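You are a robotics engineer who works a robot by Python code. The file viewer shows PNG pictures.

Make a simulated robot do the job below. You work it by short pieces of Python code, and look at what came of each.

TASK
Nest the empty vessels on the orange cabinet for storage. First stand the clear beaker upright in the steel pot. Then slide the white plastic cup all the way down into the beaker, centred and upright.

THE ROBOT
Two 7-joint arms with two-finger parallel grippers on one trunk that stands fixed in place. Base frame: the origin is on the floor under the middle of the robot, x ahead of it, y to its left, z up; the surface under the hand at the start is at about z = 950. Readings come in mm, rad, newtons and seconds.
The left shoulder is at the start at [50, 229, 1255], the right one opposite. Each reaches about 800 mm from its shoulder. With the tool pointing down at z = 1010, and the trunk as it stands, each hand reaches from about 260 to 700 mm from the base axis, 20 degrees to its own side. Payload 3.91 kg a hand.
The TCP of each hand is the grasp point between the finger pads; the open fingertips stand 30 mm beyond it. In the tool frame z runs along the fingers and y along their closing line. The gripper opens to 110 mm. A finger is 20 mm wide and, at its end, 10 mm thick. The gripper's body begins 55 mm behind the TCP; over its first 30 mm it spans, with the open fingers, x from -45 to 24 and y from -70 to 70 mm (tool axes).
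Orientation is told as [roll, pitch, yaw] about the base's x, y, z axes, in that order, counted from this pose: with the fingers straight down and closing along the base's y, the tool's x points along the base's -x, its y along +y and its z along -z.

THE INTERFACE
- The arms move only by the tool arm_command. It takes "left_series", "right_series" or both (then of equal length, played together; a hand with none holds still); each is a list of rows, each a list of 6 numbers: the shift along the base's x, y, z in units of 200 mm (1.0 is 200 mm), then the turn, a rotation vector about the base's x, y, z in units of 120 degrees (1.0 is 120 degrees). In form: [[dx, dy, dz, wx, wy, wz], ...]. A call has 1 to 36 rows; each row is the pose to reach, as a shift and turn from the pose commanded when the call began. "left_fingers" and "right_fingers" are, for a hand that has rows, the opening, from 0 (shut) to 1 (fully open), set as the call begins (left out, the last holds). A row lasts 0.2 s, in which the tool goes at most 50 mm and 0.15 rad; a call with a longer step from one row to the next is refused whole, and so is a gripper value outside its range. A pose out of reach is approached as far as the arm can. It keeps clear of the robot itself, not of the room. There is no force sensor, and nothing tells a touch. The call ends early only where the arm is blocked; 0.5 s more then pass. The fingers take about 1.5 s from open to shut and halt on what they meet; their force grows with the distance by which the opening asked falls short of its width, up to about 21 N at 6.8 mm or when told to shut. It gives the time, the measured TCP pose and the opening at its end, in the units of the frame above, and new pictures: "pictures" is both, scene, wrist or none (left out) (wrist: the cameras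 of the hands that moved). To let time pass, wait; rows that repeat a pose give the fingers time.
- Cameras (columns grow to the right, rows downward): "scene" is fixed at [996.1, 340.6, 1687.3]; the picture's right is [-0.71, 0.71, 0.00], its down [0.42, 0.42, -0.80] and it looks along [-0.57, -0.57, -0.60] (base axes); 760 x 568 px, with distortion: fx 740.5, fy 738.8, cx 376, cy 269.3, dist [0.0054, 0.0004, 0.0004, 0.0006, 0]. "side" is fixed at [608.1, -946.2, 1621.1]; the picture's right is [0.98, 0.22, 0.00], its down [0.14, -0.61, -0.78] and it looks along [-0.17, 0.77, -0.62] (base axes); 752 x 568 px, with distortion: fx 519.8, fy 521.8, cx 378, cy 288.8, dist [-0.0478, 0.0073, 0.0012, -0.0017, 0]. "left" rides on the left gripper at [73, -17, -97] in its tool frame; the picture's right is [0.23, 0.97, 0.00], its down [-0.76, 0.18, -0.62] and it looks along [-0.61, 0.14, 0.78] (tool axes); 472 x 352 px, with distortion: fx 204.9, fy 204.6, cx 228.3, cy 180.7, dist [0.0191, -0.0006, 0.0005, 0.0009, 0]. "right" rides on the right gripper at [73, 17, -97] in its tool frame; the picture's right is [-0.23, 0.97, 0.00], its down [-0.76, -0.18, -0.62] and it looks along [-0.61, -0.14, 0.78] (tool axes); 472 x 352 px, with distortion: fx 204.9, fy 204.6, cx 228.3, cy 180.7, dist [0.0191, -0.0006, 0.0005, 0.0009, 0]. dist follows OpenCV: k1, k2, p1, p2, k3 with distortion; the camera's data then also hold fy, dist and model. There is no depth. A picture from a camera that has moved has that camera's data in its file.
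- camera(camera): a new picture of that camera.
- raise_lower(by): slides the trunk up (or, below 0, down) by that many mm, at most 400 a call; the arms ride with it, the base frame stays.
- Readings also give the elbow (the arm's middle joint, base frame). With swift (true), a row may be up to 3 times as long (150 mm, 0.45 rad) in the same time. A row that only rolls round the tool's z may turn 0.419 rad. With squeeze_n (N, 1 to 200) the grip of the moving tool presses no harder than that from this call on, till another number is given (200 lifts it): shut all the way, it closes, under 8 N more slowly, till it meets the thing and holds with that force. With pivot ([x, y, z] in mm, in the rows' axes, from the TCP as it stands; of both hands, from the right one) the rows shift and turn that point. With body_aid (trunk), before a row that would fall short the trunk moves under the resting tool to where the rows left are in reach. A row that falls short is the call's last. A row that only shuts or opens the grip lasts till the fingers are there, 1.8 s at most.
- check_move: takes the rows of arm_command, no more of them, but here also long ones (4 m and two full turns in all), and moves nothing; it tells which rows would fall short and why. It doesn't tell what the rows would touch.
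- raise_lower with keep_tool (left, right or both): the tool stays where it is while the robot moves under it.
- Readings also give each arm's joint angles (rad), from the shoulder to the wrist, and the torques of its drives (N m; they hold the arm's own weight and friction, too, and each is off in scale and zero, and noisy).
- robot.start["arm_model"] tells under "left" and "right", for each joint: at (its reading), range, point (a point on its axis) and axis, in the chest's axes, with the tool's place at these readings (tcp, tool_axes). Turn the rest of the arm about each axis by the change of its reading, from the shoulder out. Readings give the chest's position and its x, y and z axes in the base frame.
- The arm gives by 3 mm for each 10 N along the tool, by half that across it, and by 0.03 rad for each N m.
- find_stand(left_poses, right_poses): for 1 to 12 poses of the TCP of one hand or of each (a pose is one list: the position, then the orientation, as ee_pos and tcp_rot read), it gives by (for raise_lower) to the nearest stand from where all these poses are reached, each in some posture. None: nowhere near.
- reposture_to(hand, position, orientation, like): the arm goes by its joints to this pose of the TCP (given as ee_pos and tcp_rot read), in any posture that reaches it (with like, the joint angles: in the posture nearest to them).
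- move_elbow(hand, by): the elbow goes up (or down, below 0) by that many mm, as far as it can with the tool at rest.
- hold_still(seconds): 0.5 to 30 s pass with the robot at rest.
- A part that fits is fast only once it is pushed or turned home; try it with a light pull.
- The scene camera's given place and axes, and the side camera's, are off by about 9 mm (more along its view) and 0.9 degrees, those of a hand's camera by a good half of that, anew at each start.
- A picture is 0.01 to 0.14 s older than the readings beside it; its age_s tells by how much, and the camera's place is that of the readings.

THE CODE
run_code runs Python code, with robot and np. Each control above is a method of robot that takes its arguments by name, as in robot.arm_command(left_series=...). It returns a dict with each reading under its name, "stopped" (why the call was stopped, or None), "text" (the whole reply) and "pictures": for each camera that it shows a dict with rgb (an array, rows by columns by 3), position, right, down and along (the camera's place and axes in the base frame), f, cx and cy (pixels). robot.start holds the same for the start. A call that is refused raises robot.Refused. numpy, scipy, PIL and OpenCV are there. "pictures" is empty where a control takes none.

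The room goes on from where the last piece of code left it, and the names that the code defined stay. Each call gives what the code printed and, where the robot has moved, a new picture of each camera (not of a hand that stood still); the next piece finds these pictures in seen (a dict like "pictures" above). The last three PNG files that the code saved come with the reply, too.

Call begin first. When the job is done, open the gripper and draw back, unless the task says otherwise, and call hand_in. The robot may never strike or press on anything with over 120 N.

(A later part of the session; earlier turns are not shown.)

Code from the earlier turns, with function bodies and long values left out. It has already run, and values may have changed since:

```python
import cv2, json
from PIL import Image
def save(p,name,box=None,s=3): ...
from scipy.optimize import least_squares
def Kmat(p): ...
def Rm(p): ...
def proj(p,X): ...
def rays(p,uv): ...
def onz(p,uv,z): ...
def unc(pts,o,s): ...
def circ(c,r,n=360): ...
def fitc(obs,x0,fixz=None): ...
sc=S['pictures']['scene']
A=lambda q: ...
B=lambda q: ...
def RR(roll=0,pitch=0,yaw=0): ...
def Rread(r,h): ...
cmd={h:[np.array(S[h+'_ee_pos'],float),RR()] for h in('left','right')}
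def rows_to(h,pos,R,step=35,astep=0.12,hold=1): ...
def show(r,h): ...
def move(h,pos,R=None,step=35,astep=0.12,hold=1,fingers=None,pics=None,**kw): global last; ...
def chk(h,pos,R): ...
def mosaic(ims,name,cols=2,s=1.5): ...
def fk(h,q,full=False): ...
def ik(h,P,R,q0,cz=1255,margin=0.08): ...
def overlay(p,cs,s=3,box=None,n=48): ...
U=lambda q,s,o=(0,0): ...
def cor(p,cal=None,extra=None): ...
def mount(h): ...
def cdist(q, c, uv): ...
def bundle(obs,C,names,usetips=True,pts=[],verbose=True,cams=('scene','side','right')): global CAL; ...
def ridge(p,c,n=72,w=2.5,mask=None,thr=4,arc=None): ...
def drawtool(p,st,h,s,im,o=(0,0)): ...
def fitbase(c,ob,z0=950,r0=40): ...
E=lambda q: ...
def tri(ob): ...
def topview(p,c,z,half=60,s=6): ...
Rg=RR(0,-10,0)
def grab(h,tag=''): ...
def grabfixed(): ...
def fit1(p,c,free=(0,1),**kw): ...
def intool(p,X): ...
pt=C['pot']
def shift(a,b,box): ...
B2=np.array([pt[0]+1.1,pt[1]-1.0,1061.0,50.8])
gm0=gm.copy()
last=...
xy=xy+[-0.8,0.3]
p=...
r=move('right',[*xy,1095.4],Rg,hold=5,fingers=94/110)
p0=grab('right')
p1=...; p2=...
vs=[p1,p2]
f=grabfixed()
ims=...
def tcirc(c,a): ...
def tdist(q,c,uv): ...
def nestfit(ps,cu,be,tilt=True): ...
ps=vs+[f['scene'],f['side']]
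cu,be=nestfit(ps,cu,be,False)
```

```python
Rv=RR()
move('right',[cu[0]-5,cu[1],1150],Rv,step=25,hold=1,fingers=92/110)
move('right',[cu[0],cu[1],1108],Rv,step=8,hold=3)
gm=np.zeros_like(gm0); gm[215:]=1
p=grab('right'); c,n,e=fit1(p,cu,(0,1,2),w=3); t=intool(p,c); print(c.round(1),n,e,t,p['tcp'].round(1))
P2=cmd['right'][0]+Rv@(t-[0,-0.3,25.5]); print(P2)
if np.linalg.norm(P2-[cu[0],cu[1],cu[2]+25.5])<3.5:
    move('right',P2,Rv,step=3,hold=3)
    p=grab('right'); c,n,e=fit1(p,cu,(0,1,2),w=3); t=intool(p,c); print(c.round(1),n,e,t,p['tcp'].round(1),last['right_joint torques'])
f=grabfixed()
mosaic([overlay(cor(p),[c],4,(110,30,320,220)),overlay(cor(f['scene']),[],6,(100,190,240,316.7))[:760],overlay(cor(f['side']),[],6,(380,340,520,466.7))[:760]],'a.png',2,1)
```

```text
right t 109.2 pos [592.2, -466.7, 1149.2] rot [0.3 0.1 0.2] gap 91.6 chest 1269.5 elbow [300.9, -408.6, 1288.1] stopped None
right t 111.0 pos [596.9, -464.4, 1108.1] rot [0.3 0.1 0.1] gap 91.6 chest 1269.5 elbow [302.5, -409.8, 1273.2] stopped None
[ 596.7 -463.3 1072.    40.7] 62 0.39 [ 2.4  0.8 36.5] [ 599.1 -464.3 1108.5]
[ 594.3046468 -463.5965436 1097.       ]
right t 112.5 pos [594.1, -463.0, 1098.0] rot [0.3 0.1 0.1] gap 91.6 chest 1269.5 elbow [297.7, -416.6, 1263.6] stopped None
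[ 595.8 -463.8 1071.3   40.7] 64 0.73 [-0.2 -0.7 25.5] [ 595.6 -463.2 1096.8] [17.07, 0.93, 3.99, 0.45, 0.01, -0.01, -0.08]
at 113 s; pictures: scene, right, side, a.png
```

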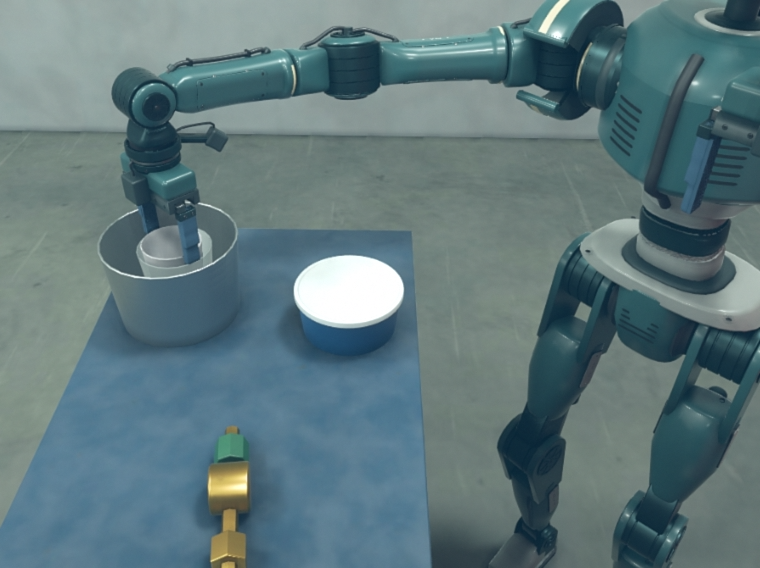

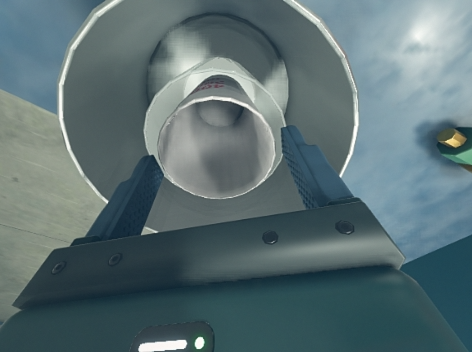

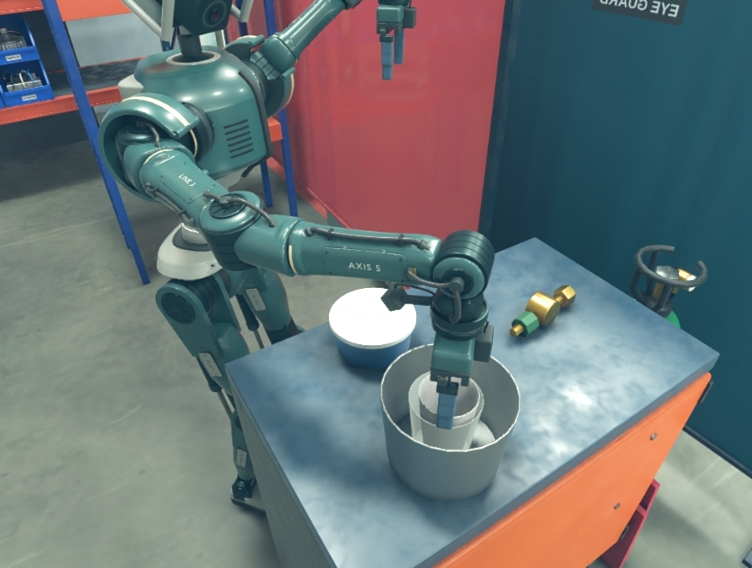

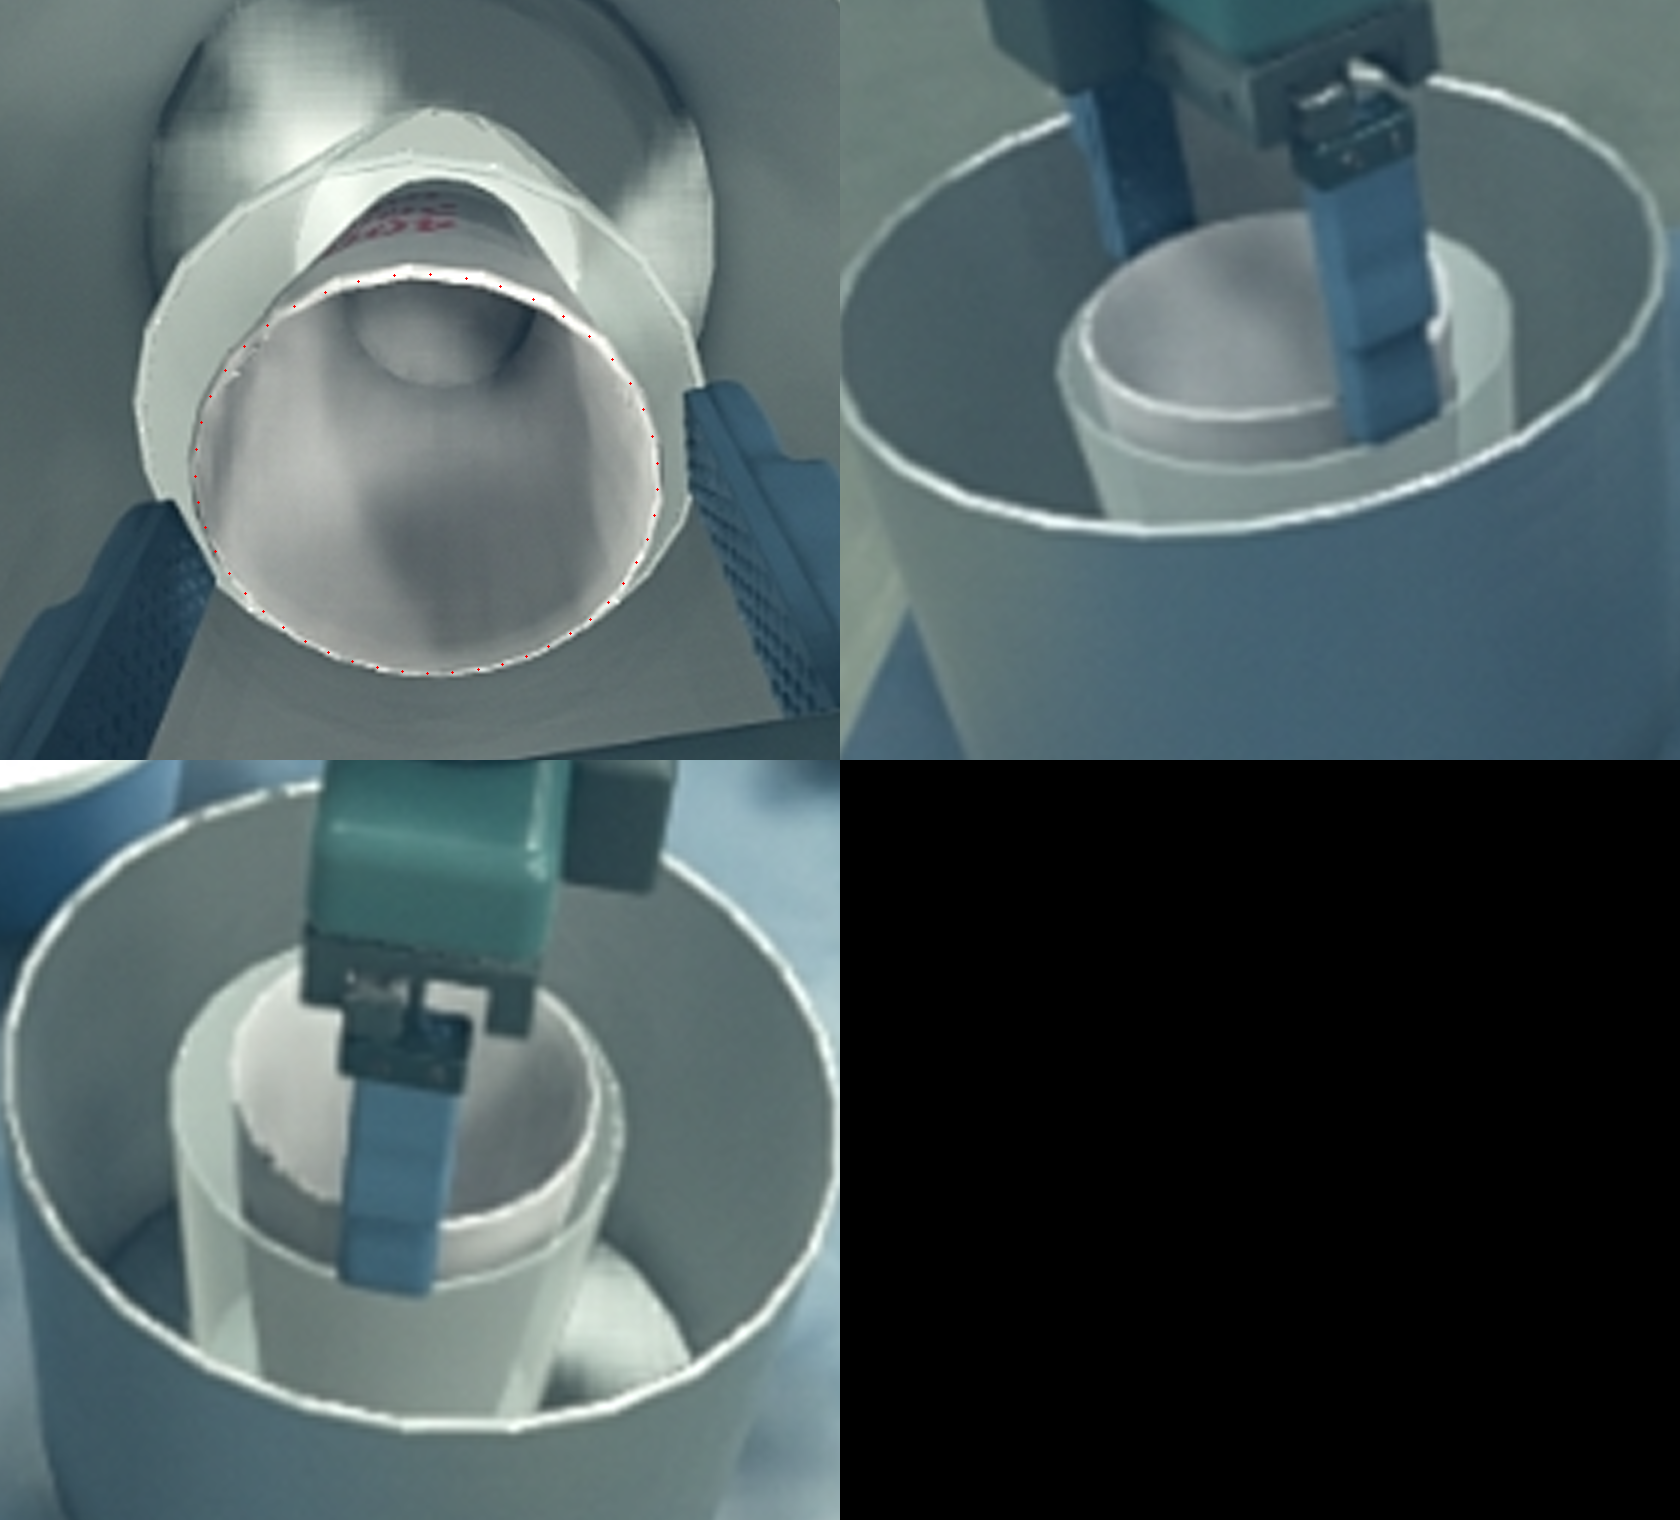

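```python
def beak_tool(p,b0):
    q=cor(p); b=np.array(b0,float)
    for it in range(3):
        uv=ridge(p,b,w=3.5 if it==0 else 2,thr=3,n=144); uv=uv[uv[:,1]<125]
        r=least_squares(lambda x:cdist(q,np.r_[x,b[2:]],uv),b[:2],loss='soft_l1',f_scale=.4); b[:2]=r.x
    return b,len(uv)
pA=p; bA,n=beak_tool(pA,be+np.r_[c[:3]-cu[:3],0]); relA=bA[:3]-pA['tcp']; print('beaker rel',relA.round(1),n)
r=move('right',P2,Rv,hold=8,fingers=0,squeeze_n=6)
pB=grab('right'); print('cup shift',shift(pA,pB,(185,92,250,108)),'beaker shift',shift(pA,pB,(170,60,260,74)))
if 77<r['right_finger_gap']<84:
    move('right',P2+[0,0,3.5],Rv,step=2,hold=2)
    move('right',P2+[-3.3,0,3.5],Rv,step=2,hold=3)
    p=grab('right'); print('cup shift',shift(pA,p,(185,92,250,108)),last['right_joint torques'])
    b,n=beak_tool(p,np.r_[p['tcp']+relA+[3.3,0,-3.5],50.8]); print('beaker rel',(b[:3]-p['tcp']).round(1),n,'change',(b[:3]-p['tcp']-relA).round(1))
    f=grabfixed()
    mosaic([overlay(cor(p),[b],4,(110,30,320,220)),overlay(cor(f['scene']),[],6,(100,190,240,316.7))[:760],overlay(cor(f['side']),[],6,(380,340,520,466.7))[:760]],'a.png',2,1)
```

```text
beaker rel [ -3.2  -0.7 -34.9] 50
right t 115.5 pos [594.1, -463.1, 1098.2] rot [0.3 0.1 0.1] gap 80.0 chest 1269.5 elbow [297.7, -416.6, 1263.6] stopped None
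cup shift (array([-0.26, -0.07], dtype=float32), 0.99) beaker shift (array([ 0.12, -0.1 ], dtype=float32), 1.0)
right t 116.4 pos [595.3, -464.3, 1100.4] rot [0.3 0.1 0.1] gap 80.0 chest 1269.5 elbow [297.5, -414.7, 1266.6] stopped None
right t 117.5 pos [591.2, -463.3, 1101.8] rot [0.3 0.1 0.1] gap 80.0 chest 1268.5 elbow [295.6, -420.2, 1267.4] stopped None
cup shift (array([-0.28, -0.02], dtype=float32), 0.99) [15.87, -0.22, 4.53, -0.37, 0.0, -0.02, -0.11]
beaker rel [  0.2  -0.6 -38.4] 45 change [ 3.4  0.  -3.5]
at 118 s; pictures: scene, right, side, a.png
```

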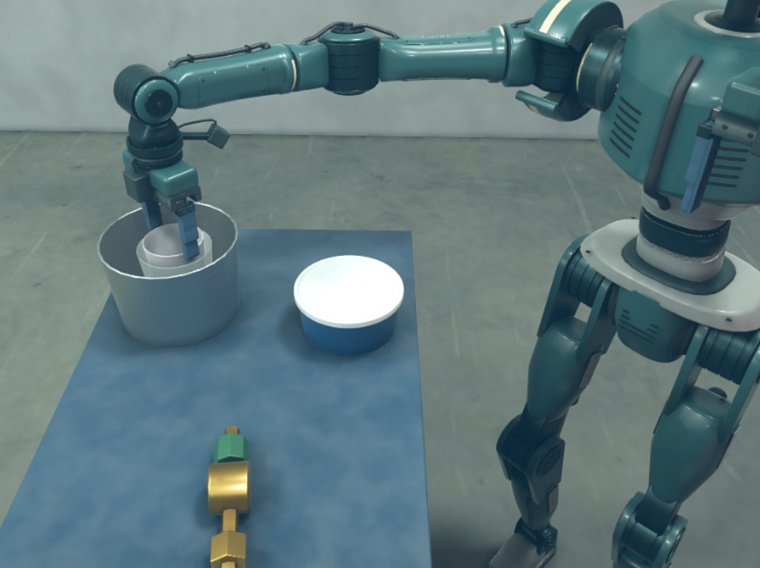

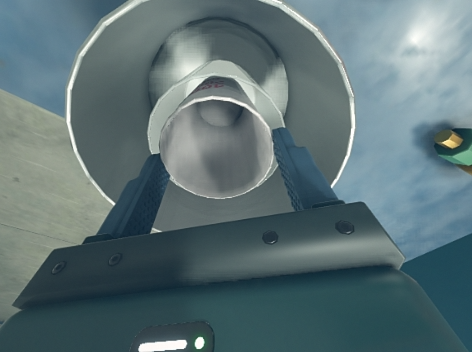

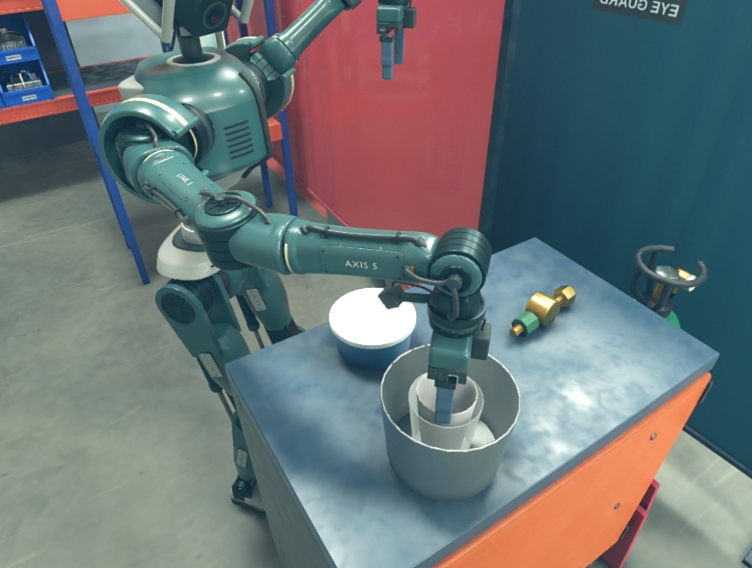

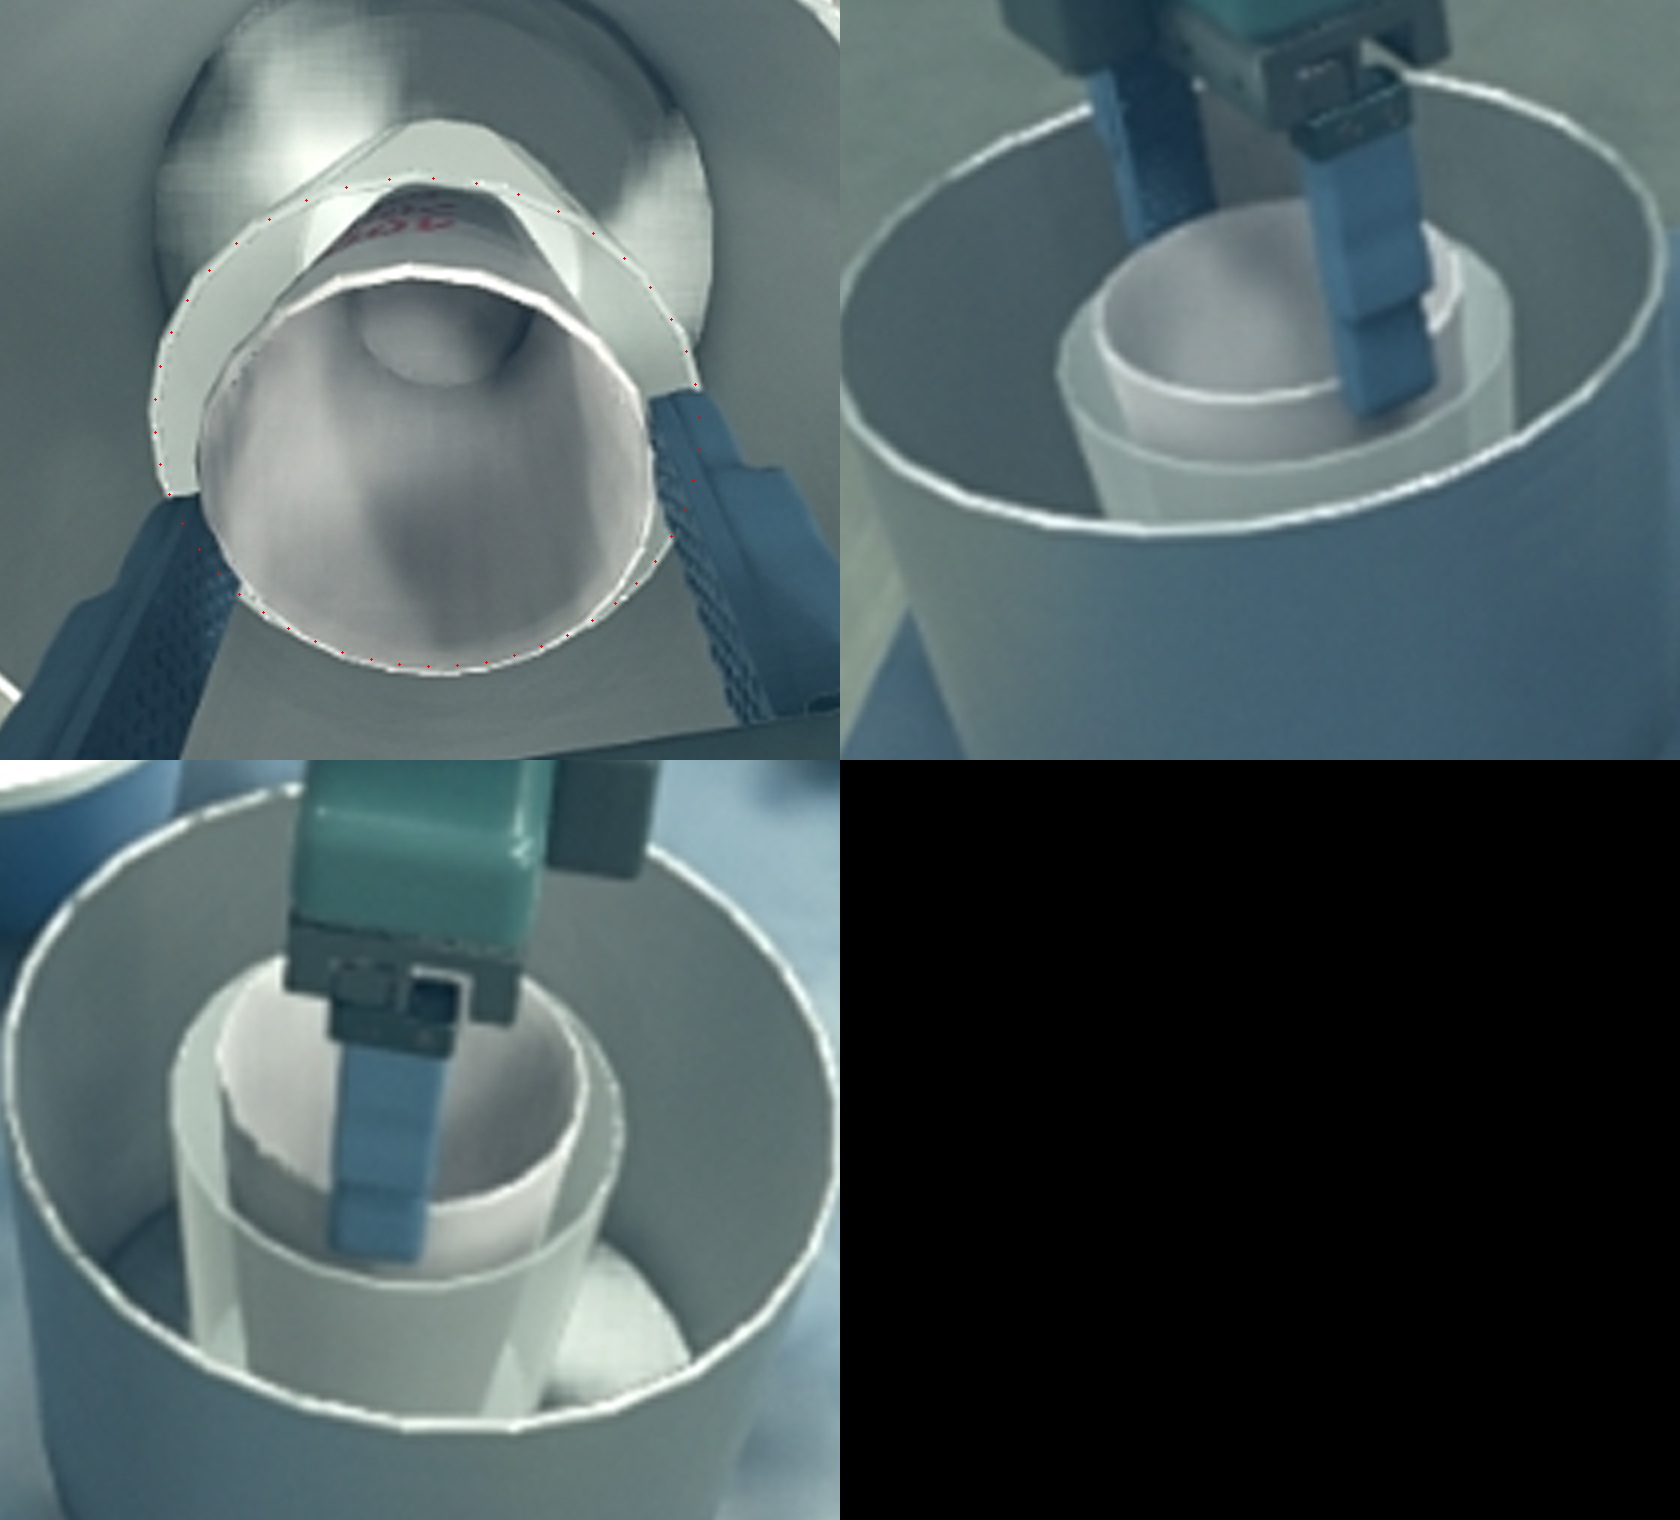

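```python
P3=P2+[-3.3,0,-0.2]
move('right',P3,Rv,step=1.5,hold=3)
p=grab('right'); print('cup shift',shift(pA,p,(185,92,250,108)),last['right_joint torques'])
b,n=beak_tool(p,np.r_[p['tcp']+relA+[3.3,0,0],50.8]); print('change',(b[:3]-p['tcp']-relA).round(1))
r=move('right',P3,Rv,hold=5,fingers=88/110)
pC=grab('right'); print('cup shift',shift(p,pC,(185,92,250,108)),'beaker shift',shift(p,pC,(170,62,260,78)))
if r['right_finger_gap']>86.5:
    move('right',P3+[0,0,22],Rv,step=4,hold=1)
    gm=gm0; vs=[]
    for P,R in [([590,-468,1150],RR(0,-3,0)),([580,-440,1150],RR(0,-5,-40)),([580,-490,1150],RR(0,-8,35))]:
        move('right',P,R,step=20,hold=3,fingers=1); vs.append(grab('right'))
    move('right',[480,-330,1250],Rg,step=30,hold=2); f=grabfixed()
    ps=vs+[f['scene'],f['side']]
    cu2,be2=nestfit(ps,np.r_[be[:2],cu[2:]],be); cu2,be2=nestfit(ps,cu2,be2,False)
    ims=[overlay(cor(q),[],3,(100,0,340,200)) for q in vs[:2]]+[overlay(cor(f['scene']),[cu2,be2,pt],6,(110,200,230,300)),overlay(cor(f['side']),[cu2,be2,pt],6,(390,350,510,450))]
    mosaic(ims,'b.png',2,1)
```

```text
right t 118.8 pos [591.8, -464.4, 1098.0] rot [0.3 0.1 0.1] gap 80.0 chest 1268.6 elbow [294.1, -422.2, 1267.8] stopped None
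cup shift (array([-0.22, -0.01], dtype=float32), 0.99) [15.28, 0.38, 3.85, -0.13, 0.01, -0.05, -0.08]
change [ 3.3 -0.1  0. ]
right t 120.4 pos [591.6, -463.8, 1095.5] rot [ 0.3 -0.1  0.1] gap 88.2 chest 1268.5 elbow [290.8, -421.4, 1267.1] stopped None
cup shift (array([0.22, 0.59], dtype=float32), 0.99) beaker shift (array([0.02, 0.28], dtype=float32), 0.98)
right t 122.0 pos [591.4, -464.2, 1119.0] rot [0.3 0.1 0.1] gap 88.2 chest 1268.5 elbow [295.1, -420.3, 1274.4] stopped None
right t 123.1 pos [589.1, -467.2, 1149.8] rot [-0.2 -3.1  0.2] gap 110.1 chest 1268.5 elbow [285.4, -430.0, 1287.1] stopped None
right t 125.0 pos [580.4, -439.9, 1151.3] rot [  0.   -4.9 -39.9] gap 110.1 chest 1273.2 elbow [274.3, -445.7, 1280.7] stopped None
right t 127.9 pos [579.4, -490.4, 1150.5] rot [ 0.  -7.9 35.1] gap 110.1 chest 1273.2 elbow [268.1, -450.9, 1279.2] stopped None
right t 130.1 pos [480.5, -330.1, 1251.6] rot [ 0.  -9.9 -0.1] gap 110.1 chest 1276.3 elbow [224.0, -481.8, 1301.7] stopped None
n [(50, 70, 40), (59, 69, 36), (56, 71, 45), (72, 33, 28), (72, 61, 34)] rms 0.6
cup [ 593.7 -464.5 1070.9] tilt deg [-0.64  0.39] beaker [ 593.3 -464.8 1061.6] tilt [0.38 0.15] offset [0.3 0.3 9.2]
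n [(50, 70, 42), (59, 69, 35), (56, 72, 45), (72, 32, 28), (72, 61, 33)] rms 0.62
cup [ 593.6 -464.5 1071. ] tilt deg [-0.  0.] beaker [ 593.4 -464.8 1061.6] tilt [0. 0.] offset [0.2 0.3 9.5]
at 130 s; pictures: scene, right, side, b.png
```

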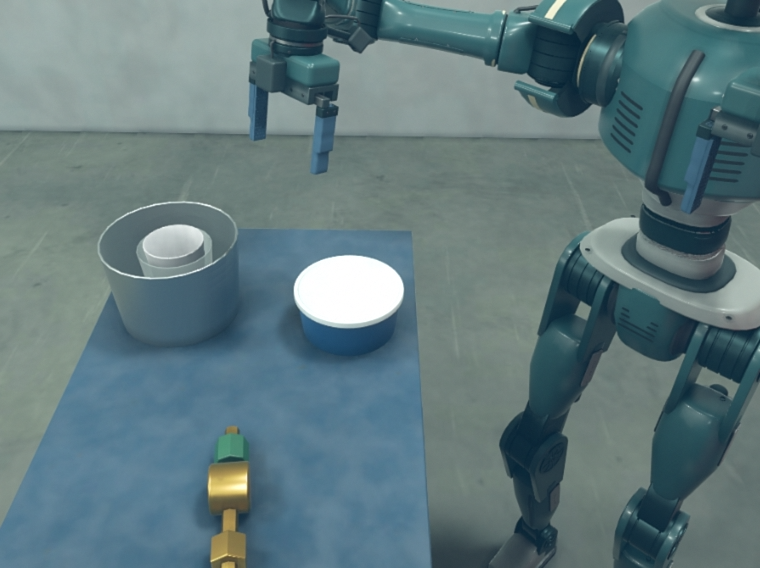

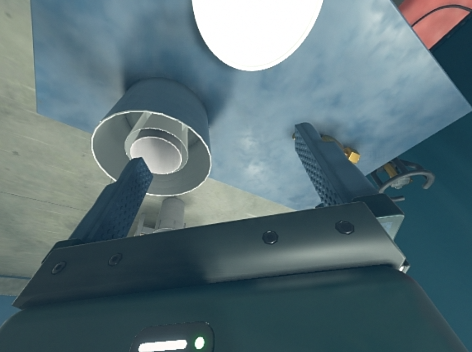

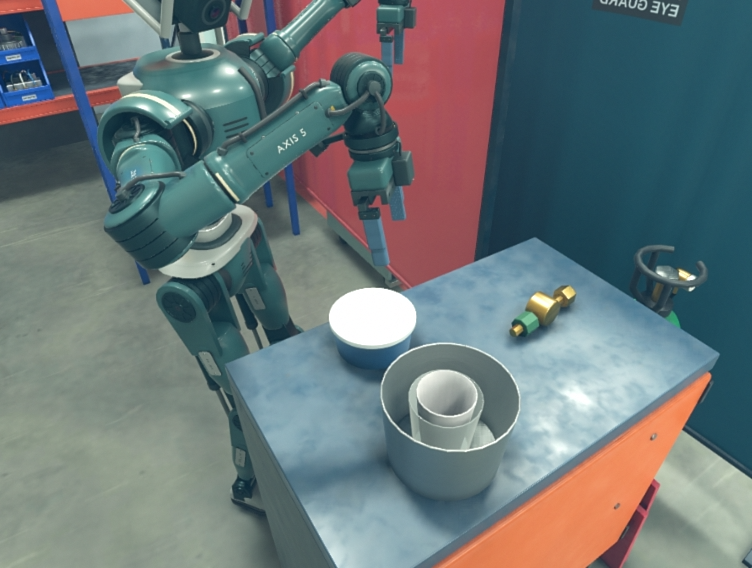

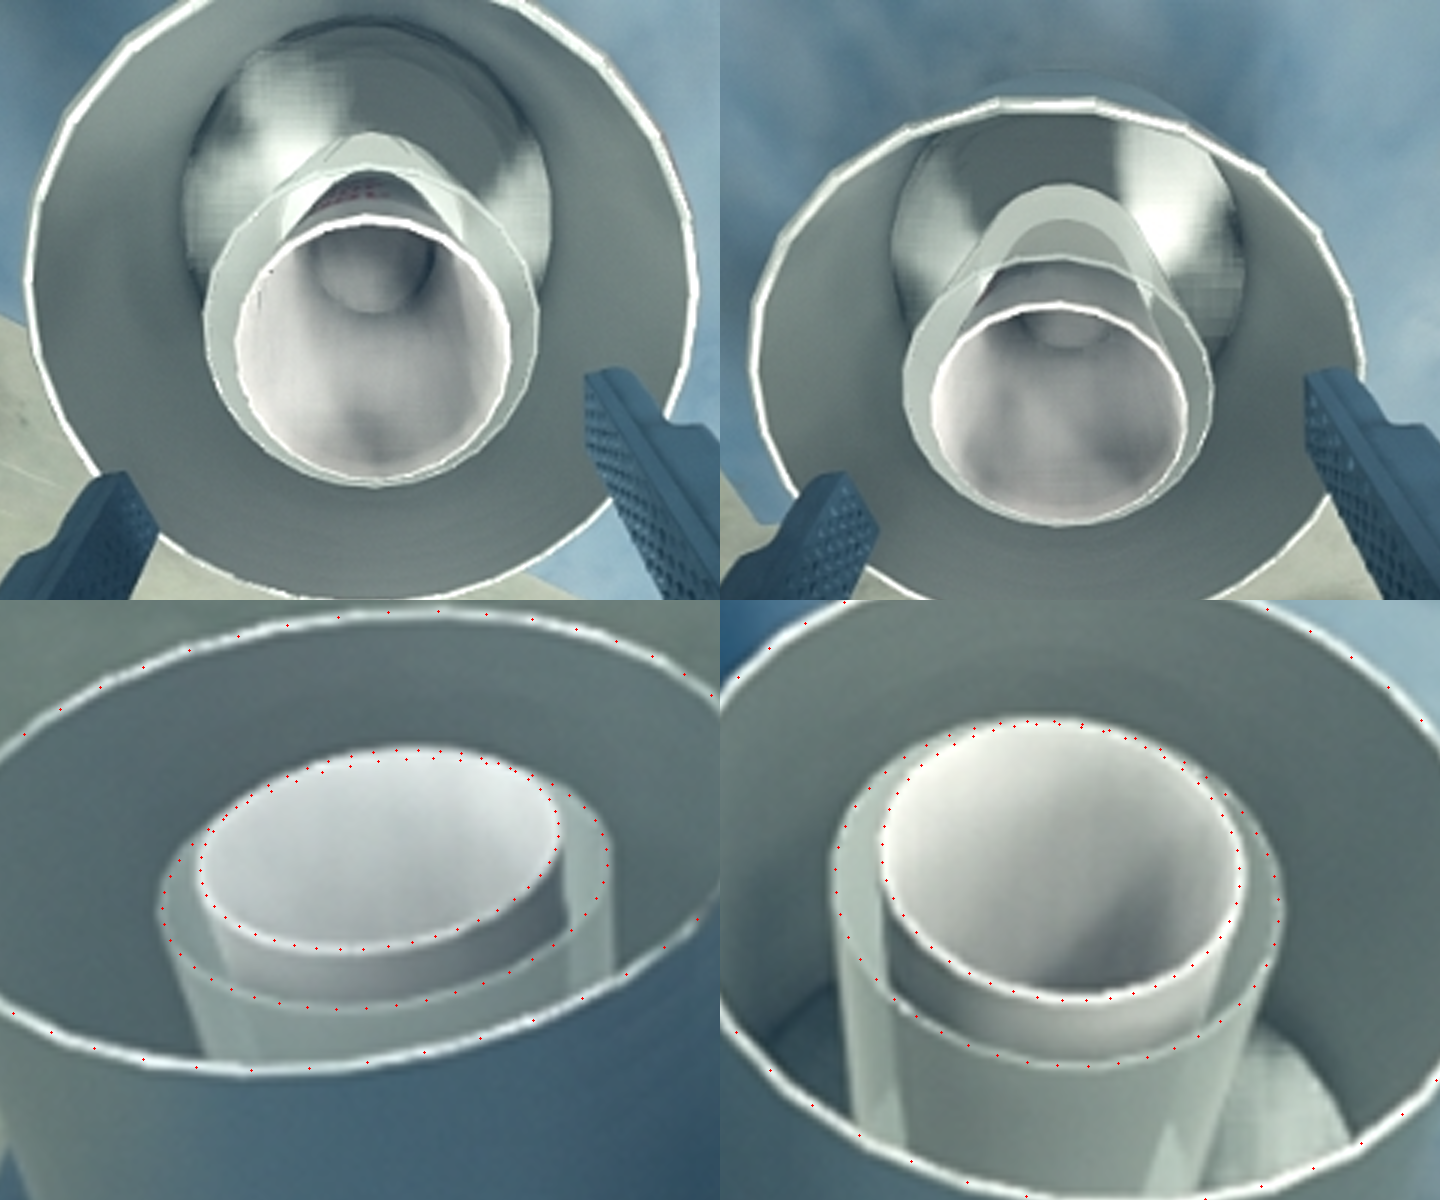

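```python
last=robot.hold_still(seconds=3); g=grabfixed()
print('nest drift',shift(f['scene'],g['scene'],(130,220,220,275)),shift(f['side'],g['side'],(405,365,490,440)))
print('tub',shift(sc,g['scene'],(335,250,410,360)),'valve',shift(sc,g['scene'],(200,420,260,560)),'pot',fit1(g['scene'],pt,(0,1))[0].round(1),pt.round(1))
print(last['left_finger_gap'],last['right_finger_gap'],last['left_ee_pos'],last['right_ee_pos'])
```

```text
nest drift (array([-0.02,  0.  ], dtype=float32), 1.0) (array([0., 0.], dtype=float32), 1.0)
tub (array([-0.  ,  0.05], dtype=float32), 0.96) valve (array([-0.01,  0.03], dtype=float32), 1.0) pot [ 598.1 -467.9 1077.8   93.3] [ 598.1 -467.8 1077.8   93.3]
110.0 110.1 [382.6, 191.5, 1336.9] [480.7, -330.2, 1251.6]
at 133 s; pictures: scene, side
```

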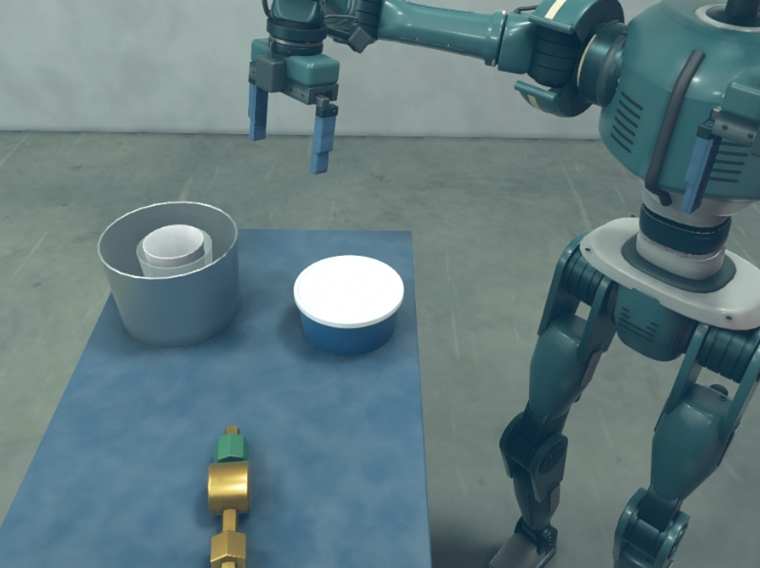

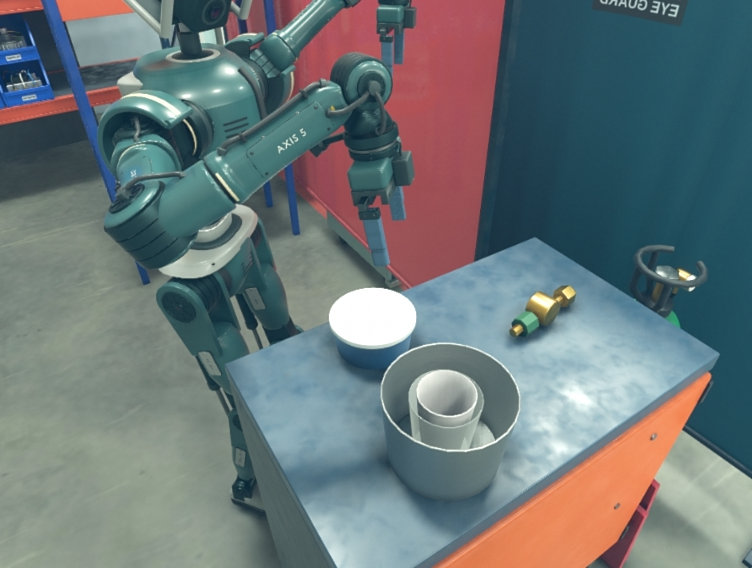

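Request:
hand_in()

```text
Handed in.
```

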